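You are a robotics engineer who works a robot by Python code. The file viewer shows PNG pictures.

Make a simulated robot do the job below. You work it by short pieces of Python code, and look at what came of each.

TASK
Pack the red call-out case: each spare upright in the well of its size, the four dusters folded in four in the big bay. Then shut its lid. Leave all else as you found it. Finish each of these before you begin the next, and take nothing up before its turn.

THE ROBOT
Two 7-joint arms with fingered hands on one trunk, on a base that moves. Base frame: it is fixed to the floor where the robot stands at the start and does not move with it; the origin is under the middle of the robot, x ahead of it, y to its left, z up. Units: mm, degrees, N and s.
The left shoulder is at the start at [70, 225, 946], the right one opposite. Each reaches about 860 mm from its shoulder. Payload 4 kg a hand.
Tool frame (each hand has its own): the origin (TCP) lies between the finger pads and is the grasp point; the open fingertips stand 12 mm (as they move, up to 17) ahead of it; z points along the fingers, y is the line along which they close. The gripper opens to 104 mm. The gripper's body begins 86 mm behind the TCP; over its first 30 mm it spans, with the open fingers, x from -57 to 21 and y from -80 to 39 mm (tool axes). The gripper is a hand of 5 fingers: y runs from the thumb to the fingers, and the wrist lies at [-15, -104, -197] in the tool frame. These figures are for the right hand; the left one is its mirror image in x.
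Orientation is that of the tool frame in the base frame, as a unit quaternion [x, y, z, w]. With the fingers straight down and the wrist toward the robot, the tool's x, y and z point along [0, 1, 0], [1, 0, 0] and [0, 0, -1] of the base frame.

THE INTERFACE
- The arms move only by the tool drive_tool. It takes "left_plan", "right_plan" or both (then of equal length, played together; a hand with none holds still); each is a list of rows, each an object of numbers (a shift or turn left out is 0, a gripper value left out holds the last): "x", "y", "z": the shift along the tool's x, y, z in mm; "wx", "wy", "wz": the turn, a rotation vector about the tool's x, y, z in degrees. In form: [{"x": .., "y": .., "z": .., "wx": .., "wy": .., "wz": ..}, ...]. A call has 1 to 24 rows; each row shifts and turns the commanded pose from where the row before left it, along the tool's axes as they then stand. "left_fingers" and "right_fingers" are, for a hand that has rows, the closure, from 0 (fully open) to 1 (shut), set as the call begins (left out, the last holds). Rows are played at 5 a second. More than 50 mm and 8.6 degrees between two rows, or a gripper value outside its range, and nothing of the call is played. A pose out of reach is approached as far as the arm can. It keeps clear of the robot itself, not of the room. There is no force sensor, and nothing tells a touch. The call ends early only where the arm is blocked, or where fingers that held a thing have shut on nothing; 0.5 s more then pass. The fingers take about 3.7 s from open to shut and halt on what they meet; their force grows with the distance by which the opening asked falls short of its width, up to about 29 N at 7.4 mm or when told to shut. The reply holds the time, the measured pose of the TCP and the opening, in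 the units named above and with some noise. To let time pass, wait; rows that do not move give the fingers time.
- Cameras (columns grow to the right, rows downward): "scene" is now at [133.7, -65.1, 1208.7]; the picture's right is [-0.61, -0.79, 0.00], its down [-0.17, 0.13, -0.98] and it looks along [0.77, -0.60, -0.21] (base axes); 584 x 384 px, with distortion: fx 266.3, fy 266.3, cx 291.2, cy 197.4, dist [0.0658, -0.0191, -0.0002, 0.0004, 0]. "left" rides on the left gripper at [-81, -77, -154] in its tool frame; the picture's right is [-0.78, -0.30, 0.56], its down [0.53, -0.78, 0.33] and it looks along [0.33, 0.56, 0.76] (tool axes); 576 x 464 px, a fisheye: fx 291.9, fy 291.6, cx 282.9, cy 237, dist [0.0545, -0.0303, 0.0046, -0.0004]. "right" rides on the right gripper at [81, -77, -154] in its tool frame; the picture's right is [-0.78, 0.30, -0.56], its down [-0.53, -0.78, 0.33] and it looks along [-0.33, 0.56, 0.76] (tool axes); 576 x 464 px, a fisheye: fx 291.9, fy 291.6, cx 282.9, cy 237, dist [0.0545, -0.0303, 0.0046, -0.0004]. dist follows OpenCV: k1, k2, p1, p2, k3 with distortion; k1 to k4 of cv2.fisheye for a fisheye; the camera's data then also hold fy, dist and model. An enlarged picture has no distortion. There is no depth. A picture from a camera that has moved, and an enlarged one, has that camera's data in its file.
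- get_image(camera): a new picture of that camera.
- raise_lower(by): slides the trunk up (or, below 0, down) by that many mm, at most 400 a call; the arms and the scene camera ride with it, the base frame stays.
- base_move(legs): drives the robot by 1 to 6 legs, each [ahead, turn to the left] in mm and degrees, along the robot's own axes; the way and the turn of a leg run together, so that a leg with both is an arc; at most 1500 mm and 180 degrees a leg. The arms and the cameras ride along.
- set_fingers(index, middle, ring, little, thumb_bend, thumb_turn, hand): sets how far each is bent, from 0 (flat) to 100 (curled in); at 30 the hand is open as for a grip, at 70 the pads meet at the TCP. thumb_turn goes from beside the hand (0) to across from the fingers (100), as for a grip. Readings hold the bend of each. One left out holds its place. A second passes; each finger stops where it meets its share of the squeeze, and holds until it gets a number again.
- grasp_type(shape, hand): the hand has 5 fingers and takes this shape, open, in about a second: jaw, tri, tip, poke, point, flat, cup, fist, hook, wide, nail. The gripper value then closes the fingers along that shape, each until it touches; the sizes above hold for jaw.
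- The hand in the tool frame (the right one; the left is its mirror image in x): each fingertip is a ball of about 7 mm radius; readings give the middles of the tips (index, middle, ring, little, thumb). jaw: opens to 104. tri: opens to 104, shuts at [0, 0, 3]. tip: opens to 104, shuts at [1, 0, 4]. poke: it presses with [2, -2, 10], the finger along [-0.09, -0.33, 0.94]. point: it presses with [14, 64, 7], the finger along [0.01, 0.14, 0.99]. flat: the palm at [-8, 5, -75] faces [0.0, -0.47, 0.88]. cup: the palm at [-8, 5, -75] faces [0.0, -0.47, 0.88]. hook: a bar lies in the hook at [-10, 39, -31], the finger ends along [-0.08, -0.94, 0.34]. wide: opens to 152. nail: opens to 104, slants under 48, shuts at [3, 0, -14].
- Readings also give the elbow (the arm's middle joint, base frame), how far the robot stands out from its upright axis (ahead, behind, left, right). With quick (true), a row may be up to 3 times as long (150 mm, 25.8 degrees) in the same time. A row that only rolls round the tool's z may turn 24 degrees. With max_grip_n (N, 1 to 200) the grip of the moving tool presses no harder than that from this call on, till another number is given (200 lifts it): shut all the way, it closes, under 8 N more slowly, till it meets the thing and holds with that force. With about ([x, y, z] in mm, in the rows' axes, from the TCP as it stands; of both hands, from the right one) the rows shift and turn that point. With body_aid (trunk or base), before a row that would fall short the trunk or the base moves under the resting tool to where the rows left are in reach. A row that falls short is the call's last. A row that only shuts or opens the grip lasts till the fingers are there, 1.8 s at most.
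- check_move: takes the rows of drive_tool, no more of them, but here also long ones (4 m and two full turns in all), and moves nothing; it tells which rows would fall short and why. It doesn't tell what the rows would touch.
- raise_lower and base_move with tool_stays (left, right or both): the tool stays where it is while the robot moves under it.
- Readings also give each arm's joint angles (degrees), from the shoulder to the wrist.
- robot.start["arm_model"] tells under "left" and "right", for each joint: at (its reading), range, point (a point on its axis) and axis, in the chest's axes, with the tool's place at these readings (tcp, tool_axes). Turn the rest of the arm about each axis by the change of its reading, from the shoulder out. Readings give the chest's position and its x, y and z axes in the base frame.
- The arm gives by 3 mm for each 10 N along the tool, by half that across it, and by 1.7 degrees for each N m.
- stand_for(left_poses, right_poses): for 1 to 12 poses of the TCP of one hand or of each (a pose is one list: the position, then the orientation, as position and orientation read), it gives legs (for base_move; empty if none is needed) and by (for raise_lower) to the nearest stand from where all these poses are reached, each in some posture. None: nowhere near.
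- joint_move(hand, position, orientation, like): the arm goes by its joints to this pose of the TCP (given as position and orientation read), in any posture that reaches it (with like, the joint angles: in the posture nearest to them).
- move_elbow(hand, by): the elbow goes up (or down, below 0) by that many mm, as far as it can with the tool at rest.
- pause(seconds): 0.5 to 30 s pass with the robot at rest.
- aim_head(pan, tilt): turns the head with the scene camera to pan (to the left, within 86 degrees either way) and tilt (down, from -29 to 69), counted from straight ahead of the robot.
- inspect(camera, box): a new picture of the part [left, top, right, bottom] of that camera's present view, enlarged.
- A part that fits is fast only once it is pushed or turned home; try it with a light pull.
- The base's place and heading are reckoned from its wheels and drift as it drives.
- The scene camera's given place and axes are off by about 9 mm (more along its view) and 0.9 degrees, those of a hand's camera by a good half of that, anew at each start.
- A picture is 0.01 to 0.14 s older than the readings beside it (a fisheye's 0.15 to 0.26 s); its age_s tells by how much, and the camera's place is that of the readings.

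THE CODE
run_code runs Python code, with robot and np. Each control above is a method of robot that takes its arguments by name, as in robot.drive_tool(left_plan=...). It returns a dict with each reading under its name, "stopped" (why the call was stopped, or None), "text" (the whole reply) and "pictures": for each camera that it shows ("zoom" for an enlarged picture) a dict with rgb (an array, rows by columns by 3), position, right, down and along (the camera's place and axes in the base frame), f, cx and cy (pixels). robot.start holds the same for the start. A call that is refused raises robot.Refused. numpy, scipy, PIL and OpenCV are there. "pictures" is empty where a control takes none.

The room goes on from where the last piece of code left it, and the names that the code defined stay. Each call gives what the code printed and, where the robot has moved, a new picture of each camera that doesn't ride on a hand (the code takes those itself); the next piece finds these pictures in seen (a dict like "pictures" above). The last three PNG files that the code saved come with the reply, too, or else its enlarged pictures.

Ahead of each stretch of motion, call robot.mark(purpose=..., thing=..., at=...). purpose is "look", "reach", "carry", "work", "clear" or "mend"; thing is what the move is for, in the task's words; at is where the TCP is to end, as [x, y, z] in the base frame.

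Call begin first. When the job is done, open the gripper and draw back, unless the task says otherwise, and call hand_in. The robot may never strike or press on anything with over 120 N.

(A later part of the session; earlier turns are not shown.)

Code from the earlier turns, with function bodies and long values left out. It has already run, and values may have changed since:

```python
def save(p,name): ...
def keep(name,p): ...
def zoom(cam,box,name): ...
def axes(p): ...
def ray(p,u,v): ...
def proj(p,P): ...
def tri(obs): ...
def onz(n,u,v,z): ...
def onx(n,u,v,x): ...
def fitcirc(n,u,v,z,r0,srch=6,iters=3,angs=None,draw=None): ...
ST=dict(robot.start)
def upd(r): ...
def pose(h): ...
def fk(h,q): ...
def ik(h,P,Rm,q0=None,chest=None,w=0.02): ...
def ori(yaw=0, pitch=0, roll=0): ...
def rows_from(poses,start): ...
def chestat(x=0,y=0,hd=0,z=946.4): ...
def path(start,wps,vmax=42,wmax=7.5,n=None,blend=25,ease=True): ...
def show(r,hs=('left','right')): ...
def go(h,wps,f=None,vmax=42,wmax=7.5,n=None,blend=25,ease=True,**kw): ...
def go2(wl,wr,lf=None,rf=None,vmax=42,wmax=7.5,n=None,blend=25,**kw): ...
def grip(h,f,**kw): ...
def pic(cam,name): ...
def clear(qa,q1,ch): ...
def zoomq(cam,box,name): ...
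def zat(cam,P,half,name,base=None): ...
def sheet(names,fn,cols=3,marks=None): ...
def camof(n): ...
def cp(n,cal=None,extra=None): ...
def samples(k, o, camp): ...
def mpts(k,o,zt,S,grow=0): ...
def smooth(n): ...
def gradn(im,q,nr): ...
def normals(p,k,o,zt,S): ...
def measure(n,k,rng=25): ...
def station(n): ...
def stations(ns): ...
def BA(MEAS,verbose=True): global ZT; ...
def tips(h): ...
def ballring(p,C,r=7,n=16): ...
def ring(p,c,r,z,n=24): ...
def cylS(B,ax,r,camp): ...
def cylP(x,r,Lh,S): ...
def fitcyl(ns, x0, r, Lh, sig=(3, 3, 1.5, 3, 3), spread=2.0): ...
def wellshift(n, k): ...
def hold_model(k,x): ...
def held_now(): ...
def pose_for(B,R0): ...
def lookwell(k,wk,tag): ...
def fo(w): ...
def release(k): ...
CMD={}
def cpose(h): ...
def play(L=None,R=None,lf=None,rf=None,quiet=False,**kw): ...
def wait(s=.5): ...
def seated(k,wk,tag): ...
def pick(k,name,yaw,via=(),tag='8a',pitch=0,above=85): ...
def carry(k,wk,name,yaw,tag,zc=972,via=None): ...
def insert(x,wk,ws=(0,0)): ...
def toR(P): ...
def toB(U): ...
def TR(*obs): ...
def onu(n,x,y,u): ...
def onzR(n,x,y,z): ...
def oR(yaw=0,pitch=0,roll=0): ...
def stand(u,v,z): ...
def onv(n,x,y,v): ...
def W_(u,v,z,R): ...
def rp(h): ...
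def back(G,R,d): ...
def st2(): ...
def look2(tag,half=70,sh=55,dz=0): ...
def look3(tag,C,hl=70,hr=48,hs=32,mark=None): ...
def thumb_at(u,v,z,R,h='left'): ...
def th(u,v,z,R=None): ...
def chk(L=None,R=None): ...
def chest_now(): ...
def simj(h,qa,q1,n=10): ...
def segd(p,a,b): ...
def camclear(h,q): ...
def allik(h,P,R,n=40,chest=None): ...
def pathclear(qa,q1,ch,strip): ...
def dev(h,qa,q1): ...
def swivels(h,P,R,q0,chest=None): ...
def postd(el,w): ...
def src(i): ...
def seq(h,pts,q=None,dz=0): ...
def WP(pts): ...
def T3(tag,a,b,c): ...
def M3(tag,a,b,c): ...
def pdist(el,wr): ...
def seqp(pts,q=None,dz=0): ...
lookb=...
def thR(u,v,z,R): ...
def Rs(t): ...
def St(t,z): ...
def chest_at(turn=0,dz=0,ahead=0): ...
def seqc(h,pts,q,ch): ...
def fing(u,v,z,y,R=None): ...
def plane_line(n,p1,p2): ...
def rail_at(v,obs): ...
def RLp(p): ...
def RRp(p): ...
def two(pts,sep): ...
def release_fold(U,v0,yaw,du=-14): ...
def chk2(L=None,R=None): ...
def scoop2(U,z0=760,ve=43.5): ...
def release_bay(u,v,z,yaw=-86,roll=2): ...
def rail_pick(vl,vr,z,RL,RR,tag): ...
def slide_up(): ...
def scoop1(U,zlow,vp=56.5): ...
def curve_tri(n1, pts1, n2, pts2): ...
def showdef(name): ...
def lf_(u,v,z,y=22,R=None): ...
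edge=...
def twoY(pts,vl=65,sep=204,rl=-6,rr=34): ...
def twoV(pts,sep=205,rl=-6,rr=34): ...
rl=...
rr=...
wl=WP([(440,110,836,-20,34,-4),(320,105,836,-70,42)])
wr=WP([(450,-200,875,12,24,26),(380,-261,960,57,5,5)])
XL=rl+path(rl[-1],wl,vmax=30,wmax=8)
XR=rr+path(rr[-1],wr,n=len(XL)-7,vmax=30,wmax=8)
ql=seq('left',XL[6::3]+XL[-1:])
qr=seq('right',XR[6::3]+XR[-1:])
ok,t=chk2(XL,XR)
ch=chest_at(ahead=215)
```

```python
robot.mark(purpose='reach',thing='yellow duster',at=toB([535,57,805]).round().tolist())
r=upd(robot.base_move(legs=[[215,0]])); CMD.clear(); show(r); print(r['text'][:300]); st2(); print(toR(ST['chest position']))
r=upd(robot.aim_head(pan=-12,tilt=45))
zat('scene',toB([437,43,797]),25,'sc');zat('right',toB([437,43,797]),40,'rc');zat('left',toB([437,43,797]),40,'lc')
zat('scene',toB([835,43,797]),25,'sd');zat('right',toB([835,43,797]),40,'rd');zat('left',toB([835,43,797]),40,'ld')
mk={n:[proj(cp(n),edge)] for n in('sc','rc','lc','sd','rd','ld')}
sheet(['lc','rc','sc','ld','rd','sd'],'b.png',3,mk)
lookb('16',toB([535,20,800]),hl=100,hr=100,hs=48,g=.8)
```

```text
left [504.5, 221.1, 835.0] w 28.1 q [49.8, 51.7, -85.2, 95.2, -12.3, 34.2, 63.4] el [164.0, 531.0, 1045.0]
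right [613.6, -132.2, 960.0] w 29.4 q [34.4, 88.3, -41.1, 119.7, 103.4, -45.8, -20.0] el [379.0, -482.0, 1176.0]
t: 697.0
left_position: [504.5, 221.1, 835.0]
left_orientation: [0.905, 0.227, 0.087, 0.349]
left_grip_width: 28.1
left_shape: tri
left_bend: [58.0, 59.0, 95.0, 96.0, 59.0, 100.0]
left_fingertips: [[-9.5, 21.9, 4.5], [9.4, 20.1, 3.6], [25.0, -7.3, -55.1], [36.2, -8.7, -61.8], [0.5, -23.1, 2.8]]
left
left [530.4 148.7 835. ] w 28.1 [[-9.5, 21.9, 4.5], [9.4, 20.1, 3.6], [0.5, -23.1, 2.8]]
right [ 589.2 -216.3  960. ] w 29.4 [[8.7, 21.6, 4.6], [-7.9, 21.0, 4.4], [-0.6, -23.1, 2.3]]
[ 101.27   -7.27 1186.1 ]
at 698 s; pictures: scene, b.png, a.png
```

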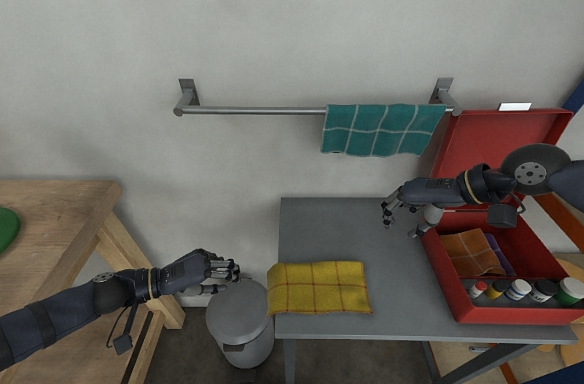

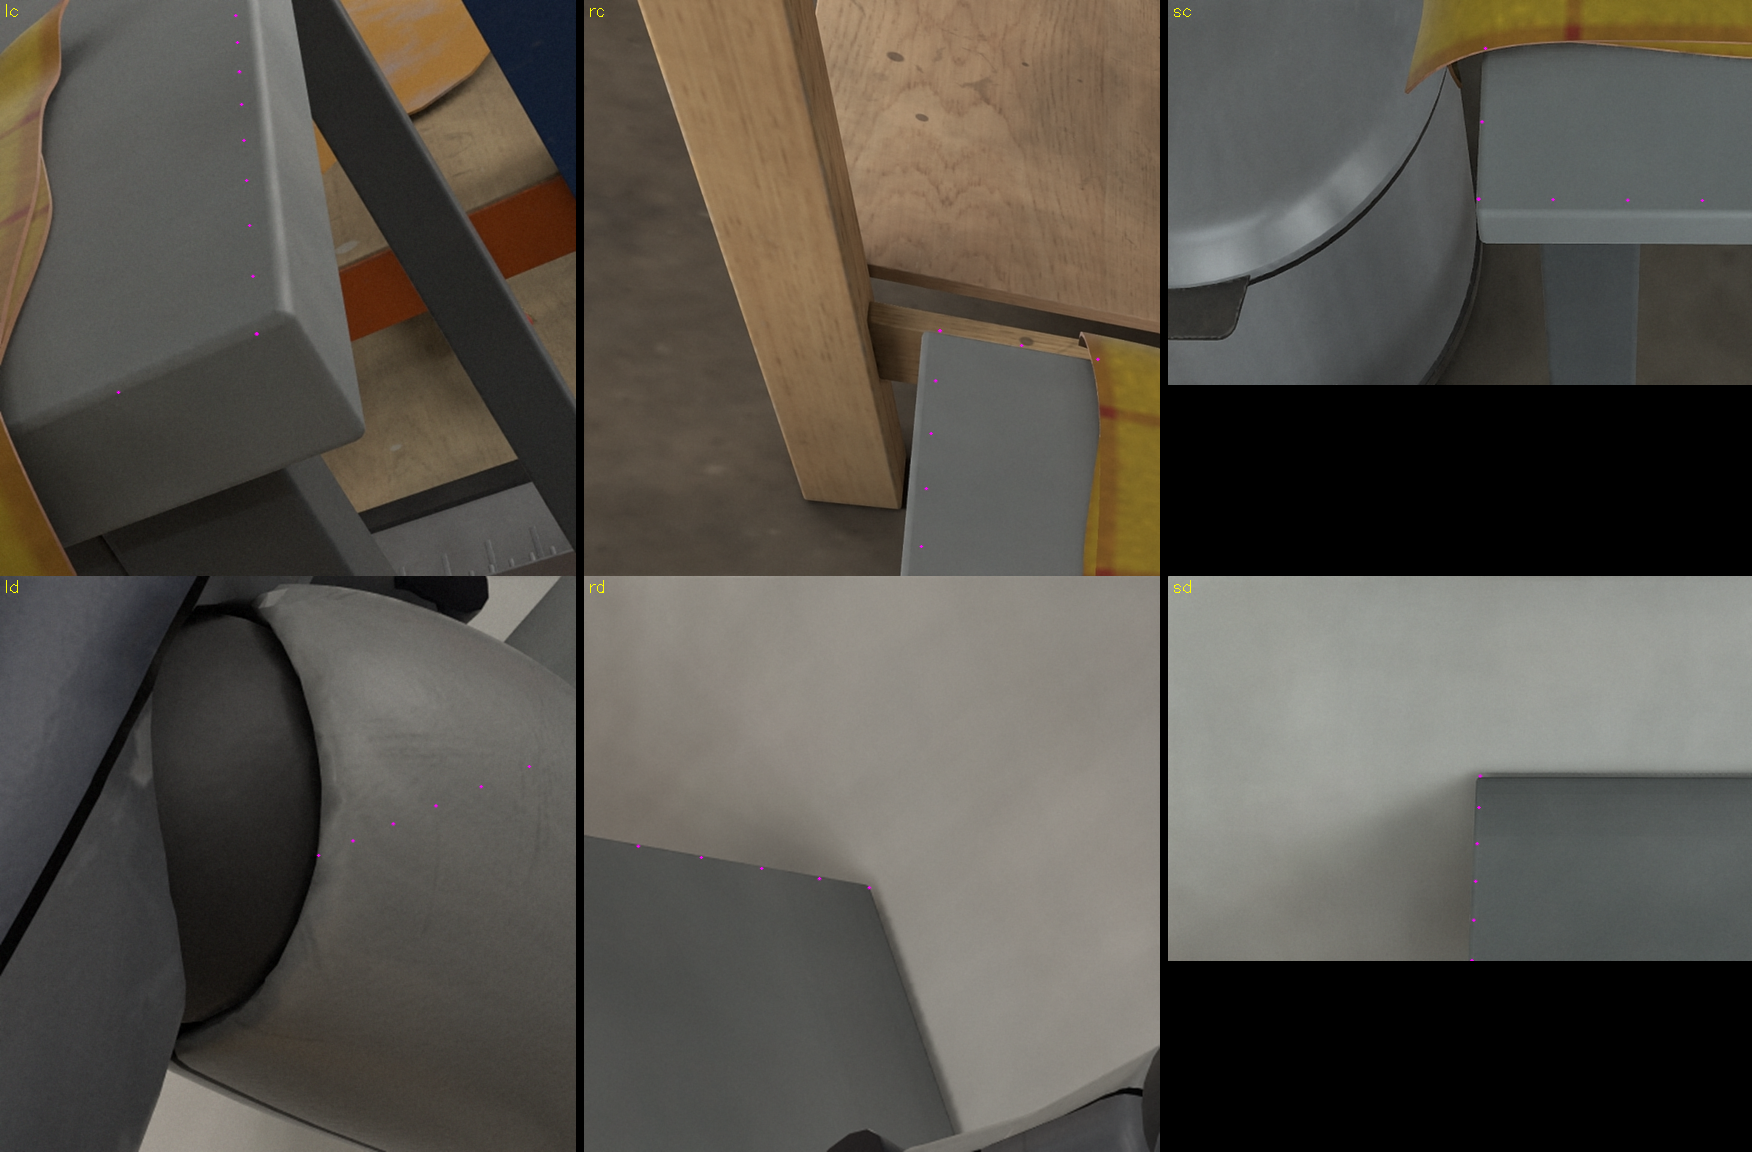

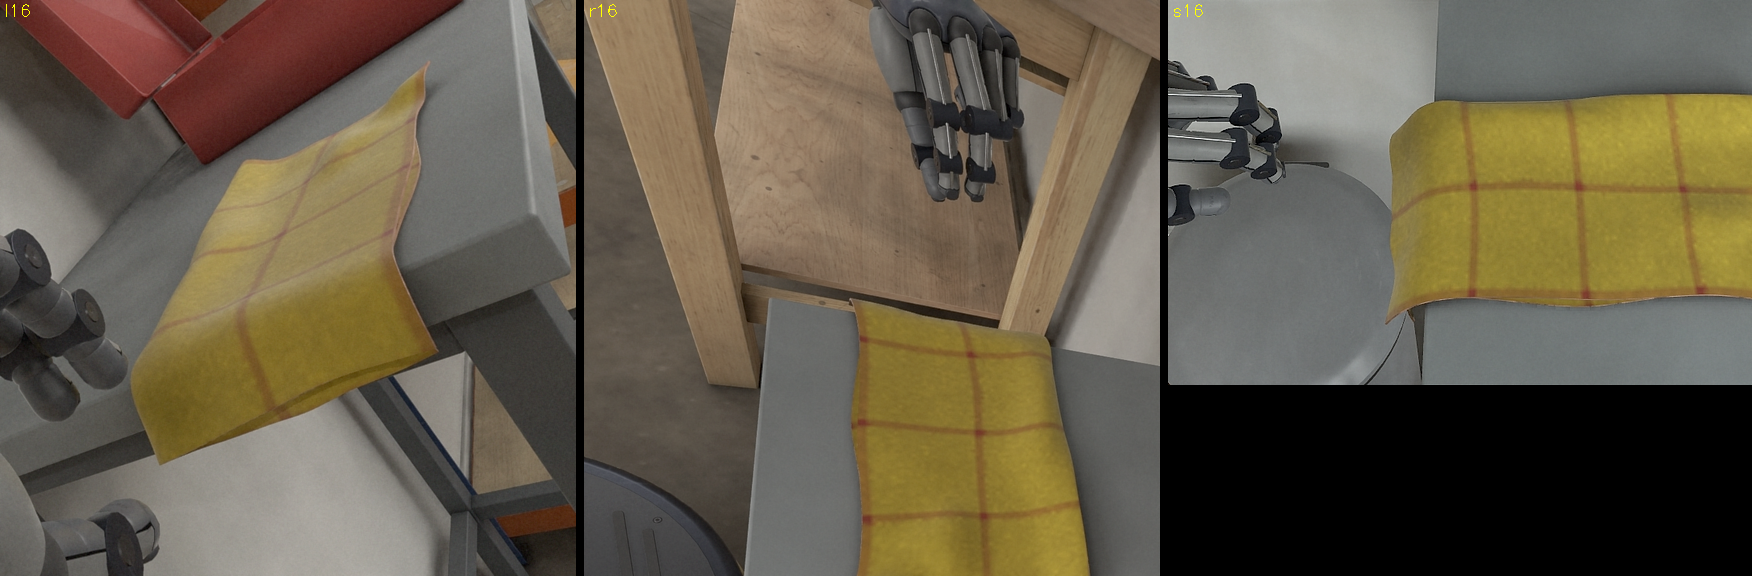

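```python
print('top corner',M3('16',(437,352),(850-584,300),(1386-1168,322)),'crease end',M3('16',(161,464),None,(1391-1168,150)),'mid',M3('16',(278,414),None,(1391-1168,220)))
print([onv('l16',x,y,v) for x,y in[(278,418),(161,464),(400,368)] for v in (52,60)])
print('cross',M3('16',(250,297),(970-584,354),(1473-1168,187)),M3('16',(286,233),(979-584,433),(1579-1168,187)),M3('16',(306,191),(983-584,516),(1683-1168,189)))
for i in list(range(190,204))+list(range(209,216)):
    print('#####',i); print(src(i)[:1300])
```

```text
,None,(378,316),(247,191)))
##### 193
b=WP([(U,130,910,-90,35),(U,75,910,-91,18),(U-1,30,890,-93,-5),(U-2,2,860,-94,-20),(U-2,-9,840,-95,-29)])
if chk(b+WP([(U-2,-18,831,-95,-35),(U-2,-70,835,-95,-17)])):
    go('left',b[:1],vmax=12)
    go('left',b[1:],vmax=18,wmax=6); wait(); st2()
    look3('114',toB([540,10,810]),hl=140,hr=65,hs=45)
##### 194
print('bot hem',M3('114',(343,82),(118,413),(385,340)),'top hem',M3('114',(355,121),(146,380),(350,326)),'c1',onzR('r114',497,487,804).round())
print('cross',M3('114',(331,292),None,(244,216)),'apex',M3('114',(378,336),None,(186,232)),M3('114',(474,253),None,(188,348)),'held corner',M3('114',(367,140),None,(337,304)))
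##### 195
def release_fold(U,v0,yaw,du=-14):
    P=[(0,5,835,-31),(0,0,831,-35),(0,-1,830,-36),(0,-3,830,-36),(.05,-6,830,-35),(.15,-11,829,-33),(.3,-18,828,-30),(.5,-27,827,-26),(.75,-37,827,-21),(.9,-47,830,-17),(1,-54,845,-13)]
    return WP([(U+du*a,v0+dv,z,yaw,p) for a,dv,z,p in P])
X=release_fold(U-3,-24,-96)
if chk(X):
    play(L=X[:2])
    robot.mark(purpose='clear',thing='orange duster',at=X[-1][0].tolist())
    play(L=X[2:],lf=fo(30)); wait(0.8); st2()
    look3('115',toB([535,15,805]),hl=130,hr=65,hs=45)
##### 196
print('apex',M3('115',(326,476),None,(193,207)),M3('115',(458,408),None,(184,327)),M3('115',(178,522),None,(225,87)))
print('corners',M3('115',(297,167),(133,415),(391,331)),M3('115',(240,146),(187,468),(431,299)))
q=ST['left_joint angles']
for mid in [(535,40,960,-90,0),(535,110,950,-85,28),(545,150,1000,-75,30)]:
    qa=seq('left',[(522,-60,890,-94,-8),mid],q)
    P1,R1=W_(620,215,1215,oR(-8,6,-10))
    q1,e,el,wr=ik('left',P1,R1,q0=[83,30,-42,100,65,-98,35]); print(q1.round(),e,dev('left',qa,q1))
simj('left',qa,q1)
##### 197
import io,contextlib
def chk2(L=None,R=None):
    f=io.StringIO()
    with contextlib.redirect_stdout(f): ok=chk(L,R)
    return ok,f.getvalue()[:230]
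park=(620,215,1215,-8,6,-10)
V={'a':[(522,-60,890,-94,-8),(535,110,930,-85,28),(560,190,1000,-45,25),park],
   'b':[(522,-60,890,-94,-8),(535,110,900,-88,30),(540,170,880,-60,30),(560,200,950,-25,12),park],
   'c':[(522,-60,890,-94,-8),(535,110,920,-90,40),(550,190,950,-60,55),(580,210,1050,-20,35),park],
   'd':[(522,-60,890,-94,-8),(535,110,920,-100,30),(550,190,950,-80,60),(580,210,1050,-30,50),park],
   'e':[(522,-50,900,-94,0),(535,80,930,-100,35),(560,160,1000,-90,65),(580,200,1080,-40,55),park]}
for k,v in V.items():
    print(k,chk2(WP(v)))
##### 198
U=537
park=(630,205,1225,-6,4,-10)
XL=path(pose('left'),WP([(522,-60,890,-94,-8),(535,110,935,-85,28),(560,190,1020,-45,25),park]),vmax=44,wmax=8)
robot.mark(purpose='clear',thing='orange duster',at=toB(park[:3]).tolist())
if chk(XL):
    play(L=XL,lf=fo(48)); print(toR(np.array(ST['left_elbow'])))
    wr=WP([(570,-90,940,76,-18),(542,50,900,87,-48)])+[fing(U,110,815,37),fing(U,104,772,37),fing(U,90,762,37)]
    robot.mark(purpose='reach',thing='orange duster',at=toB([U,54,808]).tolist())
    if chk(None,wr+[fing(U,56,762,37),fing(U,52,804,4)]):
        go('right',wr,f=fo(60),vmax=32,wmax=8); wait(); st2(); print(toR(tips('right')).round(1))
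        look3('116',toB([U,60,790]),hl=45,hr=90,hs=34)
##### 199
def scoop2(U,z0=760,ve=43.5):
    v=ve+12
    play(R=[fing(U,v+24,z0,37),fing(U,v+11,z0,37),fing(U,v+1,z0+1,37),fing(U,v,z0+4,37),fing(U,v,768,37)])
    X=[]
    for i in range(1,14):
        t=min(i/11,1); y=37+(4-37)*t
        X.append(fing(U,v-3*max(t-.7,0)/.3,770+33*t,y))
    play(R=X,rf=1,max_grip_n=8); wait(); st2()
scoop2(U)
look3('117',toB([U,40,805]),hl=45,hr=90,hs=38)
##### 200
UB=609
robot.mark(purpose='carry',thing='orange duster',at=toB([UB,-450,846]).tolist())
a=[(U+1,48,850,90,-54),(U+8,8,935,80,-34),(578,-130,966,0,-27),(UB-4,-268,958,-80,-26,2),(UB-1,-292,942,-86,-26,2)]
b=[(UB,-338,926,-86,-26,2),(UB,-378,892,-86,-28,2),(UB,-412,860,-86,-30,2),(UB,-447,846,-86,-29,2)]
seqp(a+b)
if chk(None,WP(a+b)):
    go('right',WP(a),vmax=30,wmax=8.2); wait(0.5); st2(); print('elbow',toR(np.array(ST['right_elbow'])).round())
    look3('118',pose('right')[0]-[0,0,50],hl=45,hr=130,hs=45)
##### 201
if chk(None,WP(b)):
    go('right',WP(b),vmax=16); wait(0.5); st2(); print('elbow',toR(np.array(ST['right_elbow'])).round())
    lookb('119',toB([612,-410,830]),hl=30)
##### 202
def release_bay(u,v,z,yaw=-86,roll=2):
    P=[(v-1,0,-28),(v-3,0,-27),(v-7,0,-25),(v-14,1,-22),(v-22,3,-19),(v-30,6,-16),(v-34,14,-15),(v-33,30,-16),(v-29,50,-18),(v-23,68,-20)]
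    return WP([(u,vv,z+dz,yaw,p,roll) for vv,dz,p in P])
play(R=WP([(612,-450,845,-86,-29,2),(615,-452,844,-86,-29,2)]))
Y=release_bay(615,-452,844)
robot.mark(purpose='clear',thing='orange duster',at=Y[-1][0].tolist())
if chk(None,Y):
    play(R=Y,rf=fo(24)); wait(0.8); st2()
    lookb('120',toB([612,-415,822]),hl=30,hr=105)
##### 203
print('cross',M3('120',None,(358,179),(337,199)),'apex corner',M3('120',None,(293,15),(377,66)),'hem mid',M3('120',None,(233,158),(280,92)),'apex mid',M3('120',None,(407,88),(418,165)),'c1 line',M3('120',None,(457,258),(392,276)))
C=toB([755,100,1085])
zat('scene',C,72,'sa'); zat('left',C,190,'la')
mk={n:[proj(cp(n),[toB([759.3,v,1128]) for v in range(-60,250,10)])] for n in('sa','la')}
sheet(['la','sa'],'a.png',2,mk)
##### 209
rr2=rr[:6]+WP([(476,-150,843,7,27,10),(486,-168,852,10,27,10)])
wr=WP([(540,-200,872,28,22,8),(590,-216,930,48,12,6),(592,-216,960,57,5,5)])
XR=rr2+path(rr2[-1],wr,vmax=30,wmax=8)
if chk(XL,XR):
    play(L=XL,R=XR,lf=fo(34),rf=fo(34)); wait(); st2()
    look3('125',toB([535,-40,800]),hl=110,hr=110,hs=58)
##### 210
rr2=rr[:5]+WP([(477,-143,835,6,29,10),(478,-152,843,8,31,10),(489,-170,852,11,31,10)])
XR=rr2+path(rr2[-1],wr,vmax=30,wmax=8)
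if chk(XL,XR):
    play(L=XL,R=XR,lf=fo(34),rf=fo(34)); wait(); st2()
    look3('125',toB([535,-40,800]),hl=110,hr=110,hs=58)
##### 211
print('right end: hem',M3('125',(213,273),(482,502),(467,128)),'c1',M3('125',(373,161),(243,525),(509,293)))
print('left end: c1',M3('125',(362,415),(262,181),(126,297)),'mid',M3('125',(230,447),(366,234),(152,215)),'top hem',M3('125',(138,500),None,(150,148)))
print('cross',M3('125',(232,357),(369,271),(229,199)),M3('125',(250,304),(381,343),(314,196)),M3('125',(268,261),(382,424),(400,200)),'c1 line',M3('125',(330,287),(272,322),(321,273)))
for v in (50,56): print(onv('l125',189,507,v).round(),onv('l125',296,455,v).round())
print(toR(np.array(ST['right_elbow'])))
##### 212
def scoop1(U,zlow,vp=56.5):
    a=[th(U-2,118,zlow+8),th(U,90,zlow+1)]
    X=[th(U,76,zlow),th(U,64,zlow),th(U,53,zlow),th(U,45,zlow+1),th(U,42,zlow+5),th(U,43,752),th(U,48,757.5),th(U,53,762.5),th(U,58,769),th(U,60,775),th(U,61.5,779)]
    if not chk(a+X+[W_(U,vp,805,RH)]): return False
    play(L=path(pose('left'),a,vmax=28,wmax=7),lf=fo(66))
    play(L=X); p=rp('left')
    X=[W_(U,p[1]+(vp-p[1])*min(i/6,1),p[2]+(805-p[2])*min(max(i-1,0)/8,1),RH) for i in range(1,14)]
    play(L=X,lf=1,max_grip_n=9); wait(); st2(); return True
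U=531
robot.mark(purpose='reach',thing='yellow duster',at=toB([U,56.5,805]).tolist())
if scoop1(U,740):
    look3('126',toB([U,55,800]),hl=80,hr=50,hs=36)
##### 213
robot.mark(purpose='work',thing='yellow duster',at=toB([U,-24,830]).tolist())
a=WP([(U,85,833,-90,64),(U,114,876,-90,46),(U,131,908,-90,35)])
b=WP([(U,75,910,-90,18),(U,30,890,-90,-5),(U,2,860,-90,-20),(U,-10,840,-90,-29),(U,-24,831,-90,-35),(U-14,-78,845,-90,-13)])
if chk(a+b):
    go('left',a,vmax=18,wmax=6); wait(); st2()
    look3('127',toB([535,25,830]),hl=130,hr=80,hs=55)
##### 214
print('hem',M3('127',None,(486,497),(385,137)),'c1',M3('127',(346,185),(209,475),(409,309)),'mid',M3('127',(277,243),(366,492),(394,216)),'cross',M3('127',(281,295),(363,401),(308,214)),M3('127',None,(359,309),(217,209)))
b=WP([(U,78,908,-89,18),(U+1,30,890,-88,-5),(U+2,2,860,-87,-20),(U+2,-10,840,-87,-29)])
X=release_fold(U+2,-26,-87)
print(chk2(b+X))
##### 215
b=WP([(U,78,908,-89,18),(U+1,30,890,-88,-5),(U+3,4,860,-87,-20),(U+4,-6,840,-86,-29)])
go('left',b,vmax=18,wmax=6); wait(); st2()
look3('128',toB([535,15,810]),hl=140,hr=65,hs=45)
at 698 s; pictures: none, as the robot has not moved
```

```python
print('top corner',M3('16',(437,352),(850-584,300),(1386-1168,322)),'crease end',M3('16',(161,464),None,(1391-1168,150)),'mid',M3('16',(278,414),None,(1391-1168,220)))
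print([onv('l16',x,y,v) for x,y in[(278,418),(161,464),(400,368)] for v in (52,60)])
print('cross',M3('16',(250,297),(970-584,354),(1473-1168,187)),M3('16',(286,233),(979-584,433),(1579-1168,187)),M3('16',(306,191),(983-584,516),(1683-1168,189)))
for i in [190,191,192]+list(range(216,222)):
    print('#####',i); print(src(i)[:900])
```

```text
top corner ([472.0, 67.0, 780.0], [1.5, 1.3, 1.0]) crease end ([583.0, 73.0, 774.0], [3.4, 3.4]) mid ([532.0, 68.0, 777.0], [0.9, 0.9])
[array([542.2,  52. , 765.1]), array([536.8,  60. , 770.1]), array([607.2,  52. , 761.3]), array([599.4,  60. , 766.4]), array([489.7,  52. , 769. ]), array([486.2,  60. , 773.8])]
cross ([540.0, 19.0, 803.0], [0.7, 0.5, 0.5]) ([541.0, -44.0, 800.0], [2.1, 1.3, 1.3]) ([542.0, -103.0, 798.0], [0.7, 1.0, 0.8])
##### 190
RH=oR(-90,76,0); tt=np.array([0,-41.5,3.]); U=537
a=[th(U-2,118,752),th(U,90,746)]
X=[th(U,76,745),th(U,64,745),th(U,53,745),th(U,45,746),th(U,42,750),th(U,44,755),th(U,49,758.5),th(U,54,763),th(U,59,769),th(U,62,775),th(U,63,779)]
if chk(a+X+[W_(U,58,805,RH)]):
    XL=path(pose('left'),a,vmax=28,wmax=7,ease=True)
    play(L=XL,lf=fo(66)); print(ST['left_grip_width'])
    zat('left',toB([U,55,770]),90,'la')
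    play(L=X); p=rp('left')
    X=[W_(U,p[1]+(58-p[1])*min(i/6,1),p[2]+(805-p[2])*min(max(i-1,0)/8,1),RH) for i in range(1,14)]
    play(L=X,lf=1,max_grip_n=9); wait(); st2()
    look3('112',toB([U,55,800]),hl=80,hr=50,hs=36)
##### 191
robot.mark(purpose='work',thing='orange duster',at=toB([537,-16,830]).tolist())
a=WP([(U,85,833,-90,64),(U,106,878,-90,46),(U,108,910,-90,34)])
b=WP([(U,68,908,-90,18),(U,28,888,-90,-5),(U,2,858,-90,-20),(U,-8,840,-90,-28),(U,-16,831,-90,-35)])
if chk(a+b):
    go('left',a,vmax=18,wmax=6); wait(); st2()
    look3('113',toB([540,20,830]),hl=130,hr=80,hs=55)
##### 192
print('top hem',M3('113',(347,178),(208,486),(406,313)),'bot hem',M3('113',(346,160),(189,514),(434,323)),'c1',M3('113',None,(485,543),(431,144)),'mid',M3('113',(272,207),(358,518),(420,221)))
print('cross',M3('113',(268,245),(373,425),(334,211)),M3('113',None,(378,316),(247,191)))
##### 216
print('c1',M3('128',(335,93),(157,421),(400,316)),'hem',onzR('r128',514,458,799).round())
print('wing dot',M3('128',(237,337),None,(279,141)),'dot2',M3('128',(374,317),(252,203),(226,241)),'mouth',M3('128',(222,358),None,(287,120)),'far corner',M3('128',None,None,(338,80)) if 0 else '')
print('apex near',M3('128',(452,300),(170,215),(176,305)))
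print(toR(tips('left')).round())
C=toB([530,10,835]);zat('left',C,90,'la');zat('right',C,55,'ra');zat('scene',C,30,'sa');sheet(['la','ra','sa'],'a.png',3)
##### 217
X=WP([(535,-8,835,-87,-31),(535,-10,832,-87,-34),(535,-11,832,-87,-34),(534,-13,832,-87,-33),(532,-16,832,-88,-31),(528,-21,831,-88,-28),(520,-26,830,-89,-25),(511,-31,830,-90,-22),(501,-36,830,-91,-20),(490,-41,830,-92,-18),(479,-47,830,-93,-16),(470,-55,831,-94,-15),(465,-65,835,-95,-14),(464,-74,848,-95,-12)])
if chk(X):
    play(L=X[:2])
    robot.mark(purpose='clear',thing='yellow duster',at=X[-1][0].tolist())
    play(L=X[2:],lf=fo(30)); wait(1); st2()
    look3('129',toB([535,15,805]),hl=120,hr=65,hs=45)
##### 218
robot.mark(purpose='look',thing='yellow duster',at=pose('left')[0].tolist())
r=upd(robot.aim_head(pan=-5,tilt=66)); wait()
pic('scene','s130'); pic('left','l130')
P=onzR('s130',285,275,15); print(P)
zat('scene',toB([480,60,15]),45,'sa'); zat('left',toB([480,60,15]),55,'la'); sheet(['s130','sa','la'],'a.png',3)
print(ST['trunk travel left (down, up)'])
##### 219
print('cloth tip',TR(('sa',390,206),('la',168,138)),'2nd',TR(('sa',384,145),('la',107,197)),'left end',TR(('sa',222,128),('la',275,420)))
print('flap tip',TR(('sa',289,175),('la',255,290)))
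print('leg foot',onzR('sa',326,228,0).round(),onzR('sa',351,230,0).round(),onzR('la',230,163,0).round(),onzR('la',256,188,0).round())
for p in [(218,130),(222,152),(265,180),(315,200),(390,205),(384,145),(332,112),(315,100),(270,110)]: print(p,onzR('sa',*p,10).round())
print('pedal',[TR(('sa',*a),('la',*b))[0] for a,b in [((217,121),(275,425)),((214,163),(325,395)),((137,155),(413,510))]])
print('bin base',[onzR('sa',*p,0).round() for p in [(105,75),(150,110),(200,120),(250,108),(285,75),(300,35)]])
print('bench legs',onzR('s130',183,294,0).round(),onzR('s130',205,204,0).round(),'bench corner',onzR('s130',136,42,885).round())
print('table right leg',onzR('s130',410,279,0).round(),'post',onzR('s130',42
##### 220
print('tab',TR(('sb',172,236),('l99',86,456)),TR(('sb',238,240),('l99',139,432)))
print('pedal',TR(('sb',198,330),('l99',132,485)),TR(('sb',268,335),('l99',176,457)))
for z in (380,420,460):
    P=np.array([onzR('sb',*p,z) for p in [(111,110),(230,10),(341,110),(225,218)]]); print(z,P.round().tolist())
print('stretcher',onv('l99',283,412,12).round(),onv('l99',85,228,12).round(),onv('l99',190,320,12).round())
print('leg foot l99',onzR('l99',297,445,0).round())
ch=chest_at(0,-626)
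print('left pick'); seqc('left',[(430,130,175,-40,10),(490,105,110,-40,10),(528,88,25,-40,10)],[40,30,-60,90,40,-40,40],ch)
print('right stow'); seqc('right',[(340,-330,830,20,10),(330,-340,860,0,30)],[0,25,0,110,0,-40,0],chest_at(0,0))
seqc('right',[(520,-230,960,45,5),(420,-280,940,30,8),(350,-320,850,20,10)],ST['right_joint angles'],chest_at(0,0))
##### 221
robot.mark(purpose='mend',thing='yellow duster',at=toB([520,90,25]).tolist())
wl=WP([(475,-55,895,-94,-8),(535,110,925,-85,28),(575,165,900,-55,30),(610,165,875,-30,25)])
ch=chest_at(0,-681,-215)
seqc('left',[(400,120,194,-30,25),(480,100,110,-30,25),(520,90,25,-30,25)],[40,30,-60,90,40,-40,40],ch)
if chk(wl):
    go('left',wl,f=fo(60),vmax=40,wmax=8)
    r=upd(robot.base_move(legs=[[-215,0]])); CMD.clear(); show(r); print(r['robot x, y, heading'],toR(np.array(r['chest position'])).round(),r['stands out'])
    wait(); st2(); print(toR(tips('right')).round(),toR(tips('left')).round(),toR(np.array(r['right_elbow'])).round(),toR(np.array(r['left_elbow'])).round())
at 698 s; pictures: none, as the robot has not moved
```

```python
U=535
robot.mark(purpose='reach',thing='yellow duster',at=toB([U,56.5,805]).round().tolist())
if scoop1(U,742):
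    lookb('17',toB([U,55,800]),hl=80,hr=50,hs=36,g=.8)
```

```text
every row is in reach
left [518.7, 155.8, 783.9] w 67.9 q [40.7, 11.7, -77.9, 28.3, -3.3, 98.5, 48.3] el [276.0, 361.0, 941.0]
left [522.5, 128.8, 819.8] w 67.9 q [40.4, 18.1, -76.8, 47.5, -3.5, 85.6, 50.6] el [259.0, 393.0, 946.0]
left [522.0, 130.9, 806.5] w 0.0 q [40.1, 15.6, -76.8, 41.8, -3.8, 89.1, 49.6] el [264.0, 380.0, 942.0]
left [535.1  57.  806.5] w 0.0 [[-9.8, 0.9, 4.0], [7.8, 3.9, 5.3], [-0.5, -10.0, 3.8]]
right [ 588.2 -216.5  960.5] w 29.4 [[8.7, 21.6, 4.6], [-7.9, 21.0, 4.4], [-0.6, -23.1, 2.3]]
at 709 s; pictures: scene, a.png
```

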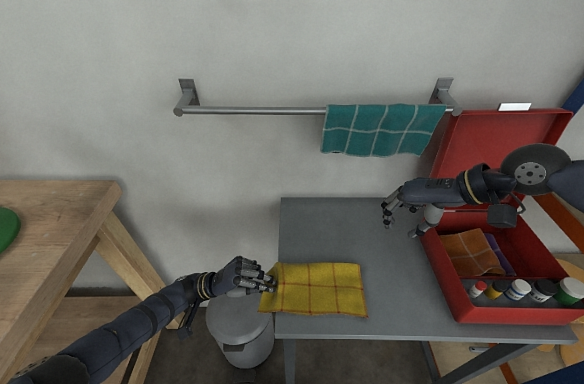

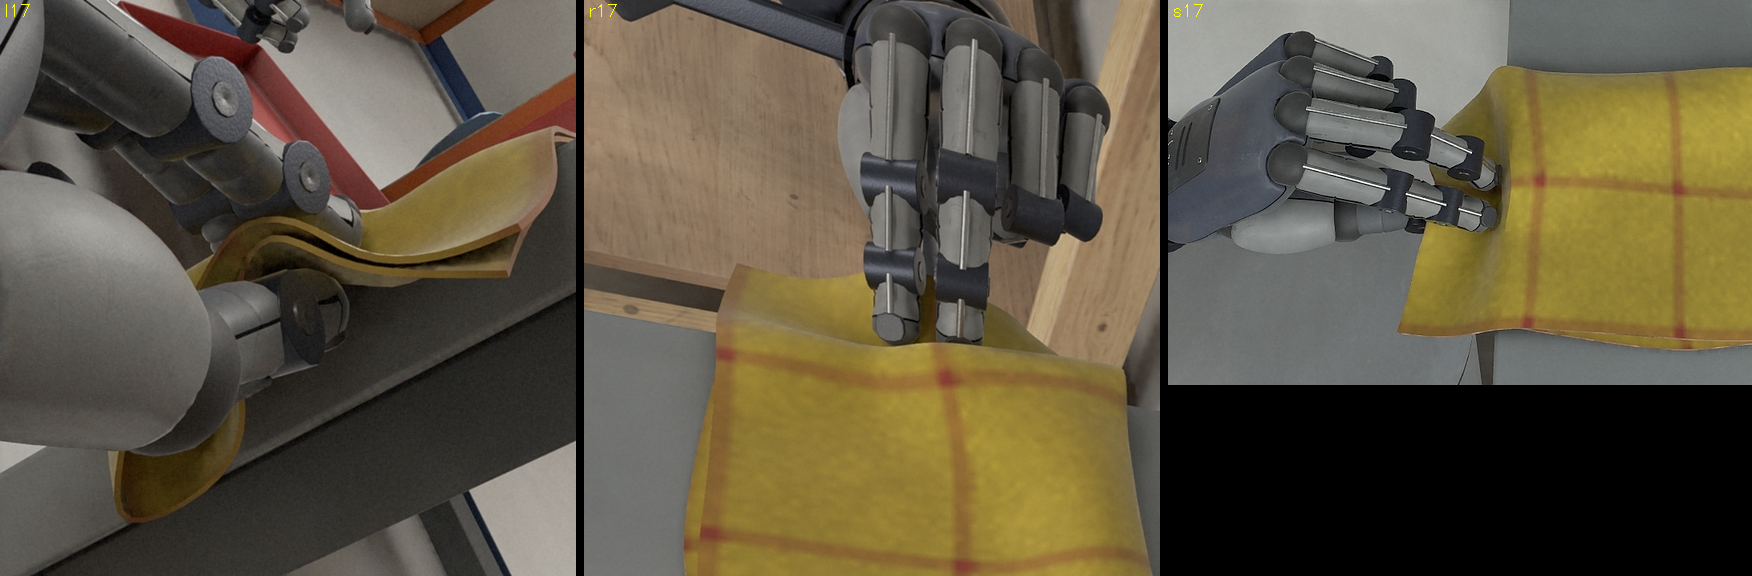

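```python
print('s1',M3('17',None,(945-584,377),(1539-1168,180)),'s2',M3('17',None,(963-584,565),(1678-1168,189)))
robot.mark(purpose='work',thing='yellow duster',at=toB([U,-20,830]).round().tolist())
a=WP([(U,84,833,-90,64),(U,104,874,-90,46),(U,106,905,-90,34)])
if chk(a):
    go('left',a,vmax=18,wmax=6); wait(); st2()
    lookb('18',toB([535,20,830]),hl=130,hr=80,hs=55,g=.8)
```

```text
s1 ([537.0, 27.0, 813.0], [0.2, 0.2]) s2 ([540.0, -33.0, 800.0], [0.0, 0.0])
every row is in reach
left [515.2, 179.0, 903.3] w 0.0 q [71.9, 42.7, -95.7, 93.0, -25.2, 46.3, 84.6] el [245.0, 521.0, 1104.0]
left [535.4 105.6 903.2] w 0.0 [[-9.8, 0.9, 4.0], [7.7, 3.3, 4.2], [-0.5, -10.0, 3.8]]
right [ 588.5 -216.6  960.4] w 29.4 [[8.7, 21.6, 4.6], [-7.9, 21.0, 4.4], [-0.6, -23.1, 2.3]]
at 712 s; pictures: scene, a.png
```

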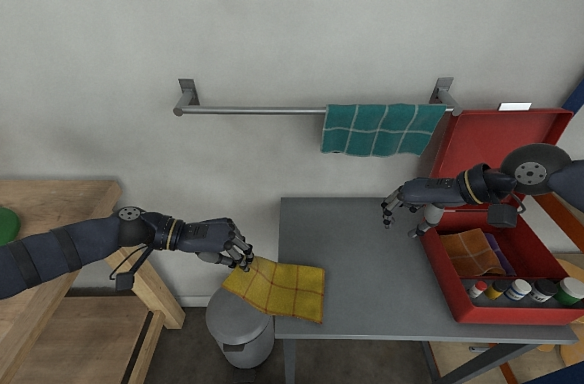

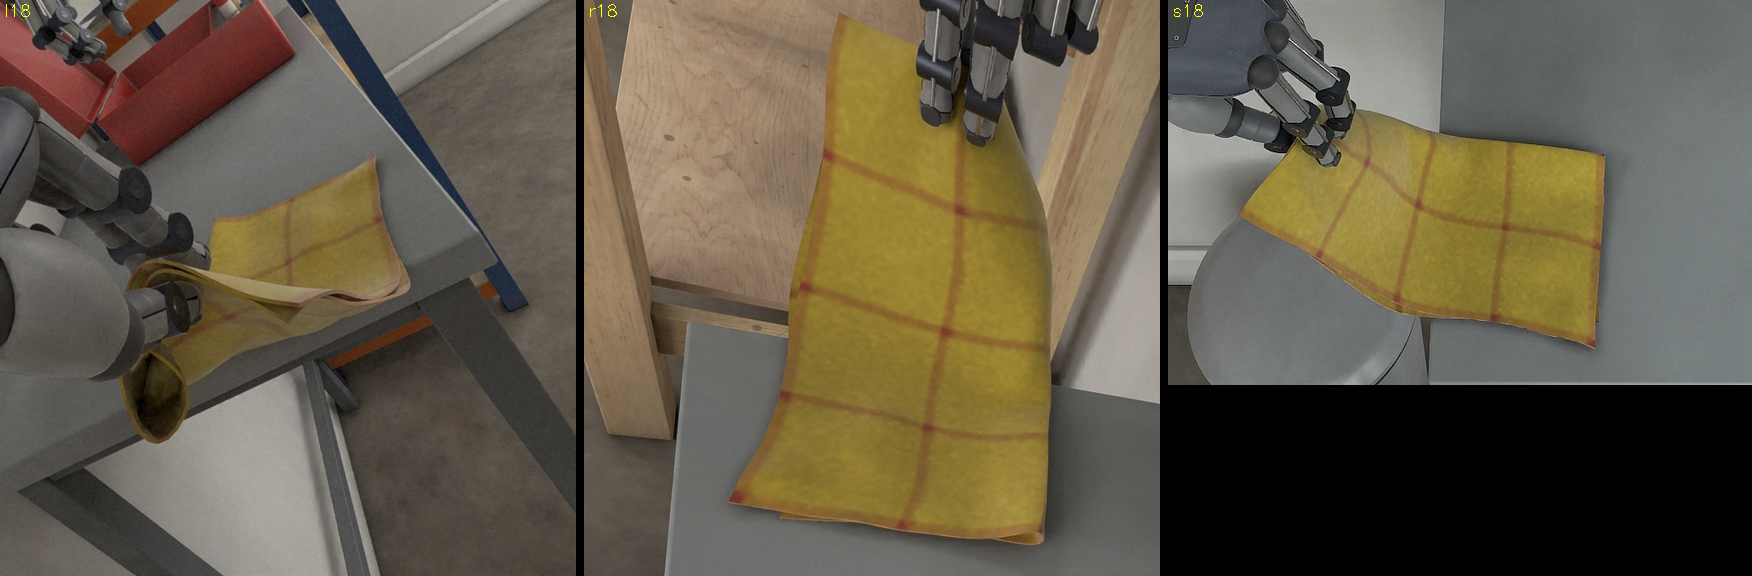

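```python
print('top corner',M3('18',(376,156),(729-584,501),(1596-1168,349)),'mid',M3('18',None,(903-584,526),(1597-1168,244)),'c1',M3('18',(216,218),(1043-584,540),(1604-1168,156)),'bot corner',M3('18',None,(779-584,519),(1598-1168,322)))
print('s3',M3('18',(291,255),(928-584,427),(1505-1168,227)),'s2',M3('18',None,(945-584,331),(1419-1168,205)),'s1',M3('18',None,(961-584,210),(1367-1168,162)))
print('held corner',M3('18',(291,320),(838-584,14),(1239-1168,215)))
print(toR(tips('left')).round())
```

```text
top corner ([452.0, -56.0, 802.0], [0.6, 0.5, 0.2]) mid ([517.0, -62.0, 801.0], [0.9, 0.9]) c1 ([573.0, -72.0, 815.0], [3.0, 2.8, 2.9]) bot corner ([469.0, -60.0, 796.0], [0.4, 0.4])
s3 ([527.0, -4.0, 803.0], [3.1, 2.4, 1.9]) s2 ([539.0, 55.0, 811.0], [0.0, 0.0]) s1 ([541.0, 84.0, 864.0], [0.0, 0.0])
held corner ([490.0, 149.0, 896.0], [2.1, 1.5, 0.8])
[[526. 103. 900.]
 [543. 101. 902.]
 [561. 145. 955.]
 [572. 150. 958.]
 [535. 112. 894.]]
at 712 s; pictures: none, as the robot has not moved
```

```python
b=WP([(U+2,123,906,-90,35),(U,75,908,-92,18),(U-5,30,890,-95,-5),(U-9,2,860,-97,-20),(U-11,-10,840,-97,-29)])
ok,t=chk2(b+release_fold(U-12,-26,-97)); print(ok,t)
if ok:
    go('left',b[:1],vmax=12)
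    go('left',b[1:],vmax=18,wmax=6); wait(); st2()
    lookb('19',toB([530,10,810]),hl=140,hr=65,hs=45,g=.8)
```

```text
True every row is in reach

left [514.2, 196.8, 906.8] w 0.0 q [71.6, 44.4, -94.8, 91.8, -24.2, 49.4, 83.3] el [237.0, 526.0, 1105.0]
left [520.2, 63.0, 840.9] w 0.0 q [100.3, -8.8, -124.2, 85.4, -70.4, 48.8, 154.8] el [413.0, 288.0, 1233.0]
left [523.9 -10.1 840.5] w 0.0 [[-9.8, 0.9, 4.0], [8.1, 2.2, 3.7], [-0.5, -10.0, 3.8]]
right [ 588.5 -216.7  960.3] w 29.4 [[8.7, 21.6, 4.6], [-7.9, 21.0, 4.4], [-0.6, -23.1, 2.3]]
at 717 s; pictures: scene, a.png
```

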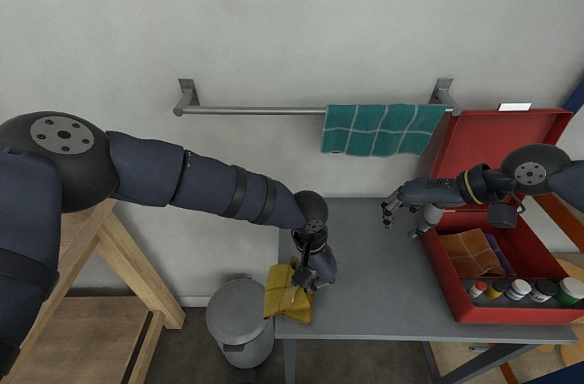

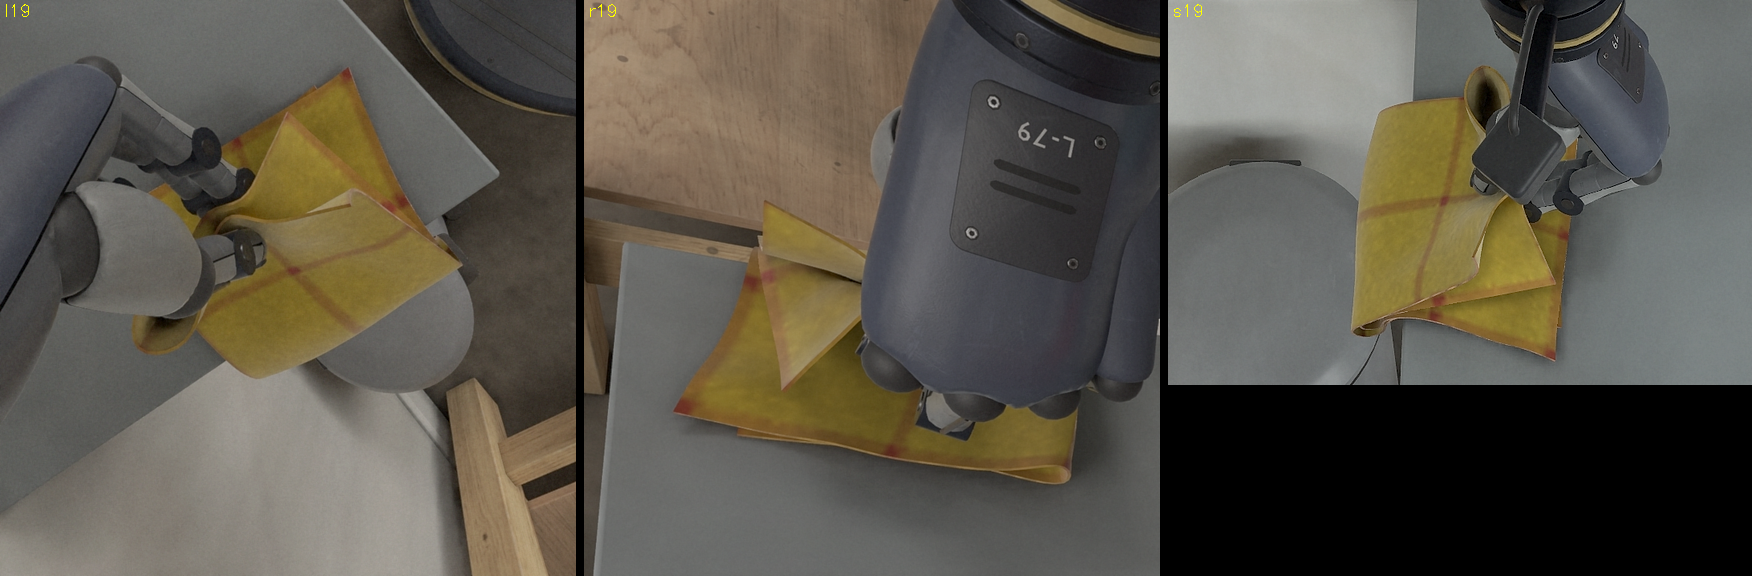

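```python
C=toB([490,15,835]);zat('left',C,80,'l20');zat('right',C,45,'r20');zat('scene',C,24,'s20');sheet(['l20','r20','s20'],'a.png',3)
print('outer corner',M3('19',(352,189),(765-584,202),(1476-1168,270)),'inner corner',M3('19',(287,114),(783-584,389),(1555-1168,285)))
print('tail top corner',M3('19',(348,69),(675-584,411),(1556-1168,360)),'tail c1',onzR('r19',1068-584,482,805).round(),'bot corner',onzR('r19',739-584,436,798).round())
print('apex near',M3('19',(461,266),None,(1353-1168,330)),'apex far',M3('19',(256,378),None,(1379-1168,112)),'cross',M3('19',(294,271),None,(1444-1168,201)),'mouth',M3('19',(143,352),None,(1484-1168,67)))
```

```text
outer corner ([472.0, 7.0, 862.0], [1.8, 3.5, 2.2]) inner corner ([480.0, -32.0, 820.0], [0.4, 0.3, 0.6])
tail top corner ([451.0, -32.0, 802.0], [0.7, 0.3, 0.8]) tail c1 [576. -50. 805.] bot corner [468. -37. 798.]
apex near ([471.0, 71.0, 784.0], [0.5, 0.5]) apex far ([598.0, 65.0, 784.0], [0.5, 0.5]) cross ([526.0, 24.0, 815.0], [0.1, 0.1]) mouth ([572.0, 5.0, 870.0], [1.8, 1.8])
at 717 s; pictures: a.png
```

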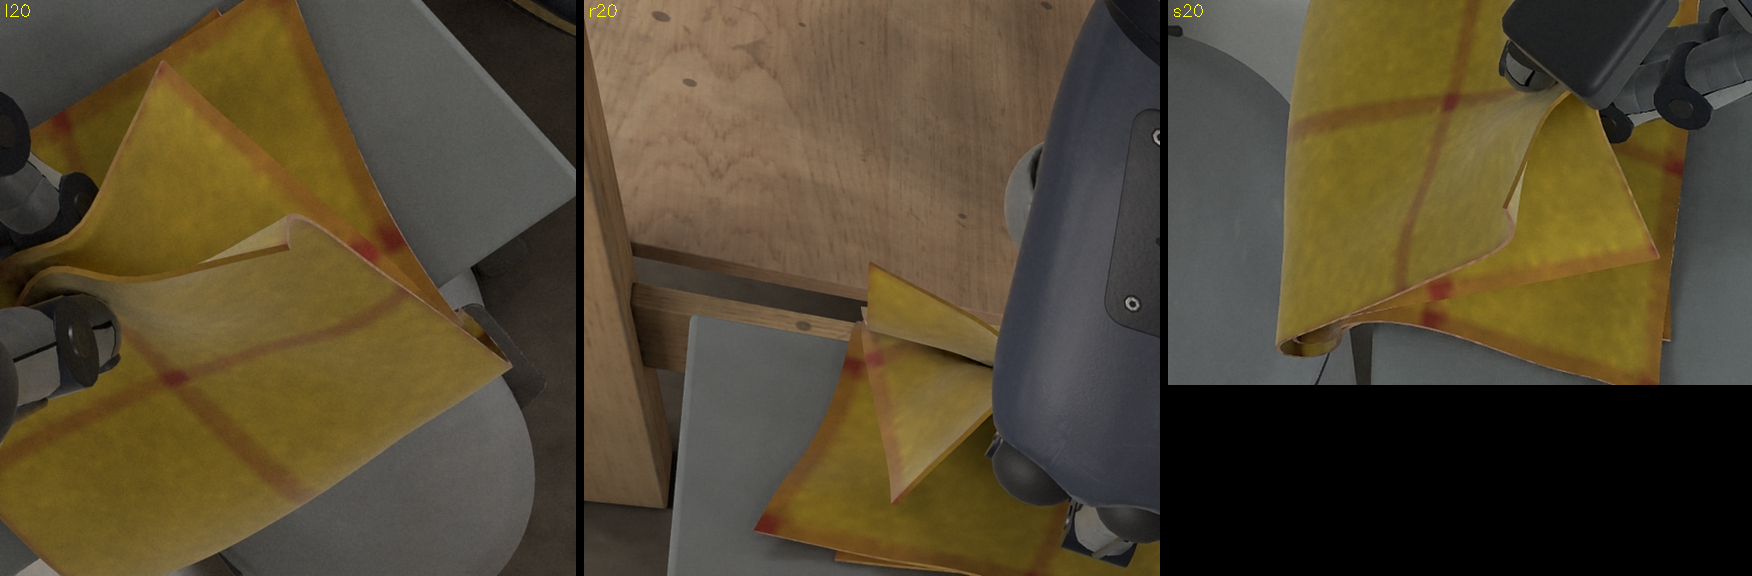

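```python
for yaw in (-97,-90,-104):
  for p in (-38,-44,-50):
    X=WP([(523,-18,836,(yaw-97)/2,-32),(522,-24,832,yaw,-36),(522,-26,830,yaw,p)])
    print(yaw,p,chk2(X))
seq('left',X)
```

```text
-97 -38 (True, 'every row is in reach\n')
-97 -44 (True, 'every row is in reach\n')
-97 -50 (True, 'every row is in reach\n')
-90 -38 (True, 'every row is in reach\n')
-90 -44 (True, 'every row is in reach\n')
-90 -50 (True, 'every row is in reach\n')
-104 -38 (True, 'every row is in reach\n')
-104 -44 (True, 'every row is in reach\n')
-104 -50 (True, 'every row is in reach\n')
[523. -18. 836.] q [ 100.  -12. -125.   83.  -71.   51.  153.] e 0.0 el [ 449.  209. 1229.] wr [ 535.  -36. 1059.]
[522. -24. 832.] q [  99.  -16. -126.   80.  -71.   54.  151.] e 0.0 el [ 447.  186. 1226.] wr [ 529.  -58. 1053.]
[522. -26. 830.] q [  93.  -23. -123.   72.  -81.   71.  157.] e 0.0 el [ 443.  147. 1192.] wr [ 516. -111. 1037.]
at 717 s; pictures: scene
```

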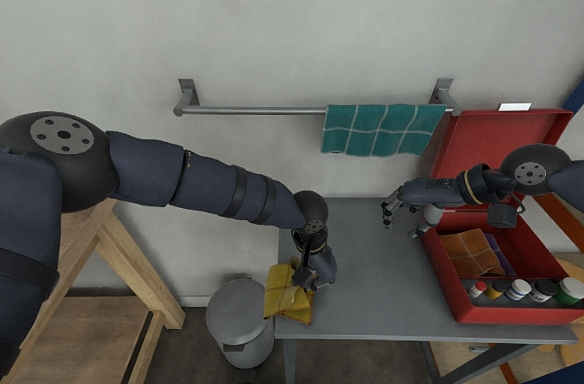

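```python
X=WP([(523,-15,838,-97,-33),(522,-20,835,-97,-38),(521,-23,833,-97,-43),(521,-24,832,-97,-47),(521,-24,832,-97,-48)])
play(L=X); wait(); st2()
lookb('21',toB([520,5,815]),hl=130,hr=60,hs=38,g=.8)
```

```text
left [519.4, 48.8, 831.7] w 0.0 q [91.9, -20.5, -120.2, 72.0, -81.6, 71.7, 161.7] el [419.0, 222.0, 1186.0]
left [521.1 -24.  831.8] w 0.0 [[-9.8, 0.9, 4.0], [8.1, 2.2, 3.7], [0.5, -11.2, 3.8]]
right [ 588.5 -216.8  960.3] w 29.4 [[8.7, 21.6, 4.6], [-7.9, 21.0, 4.4], [-0.6, -23.1, 2.3]]
at 719 s; pictures: scene, a.png
```

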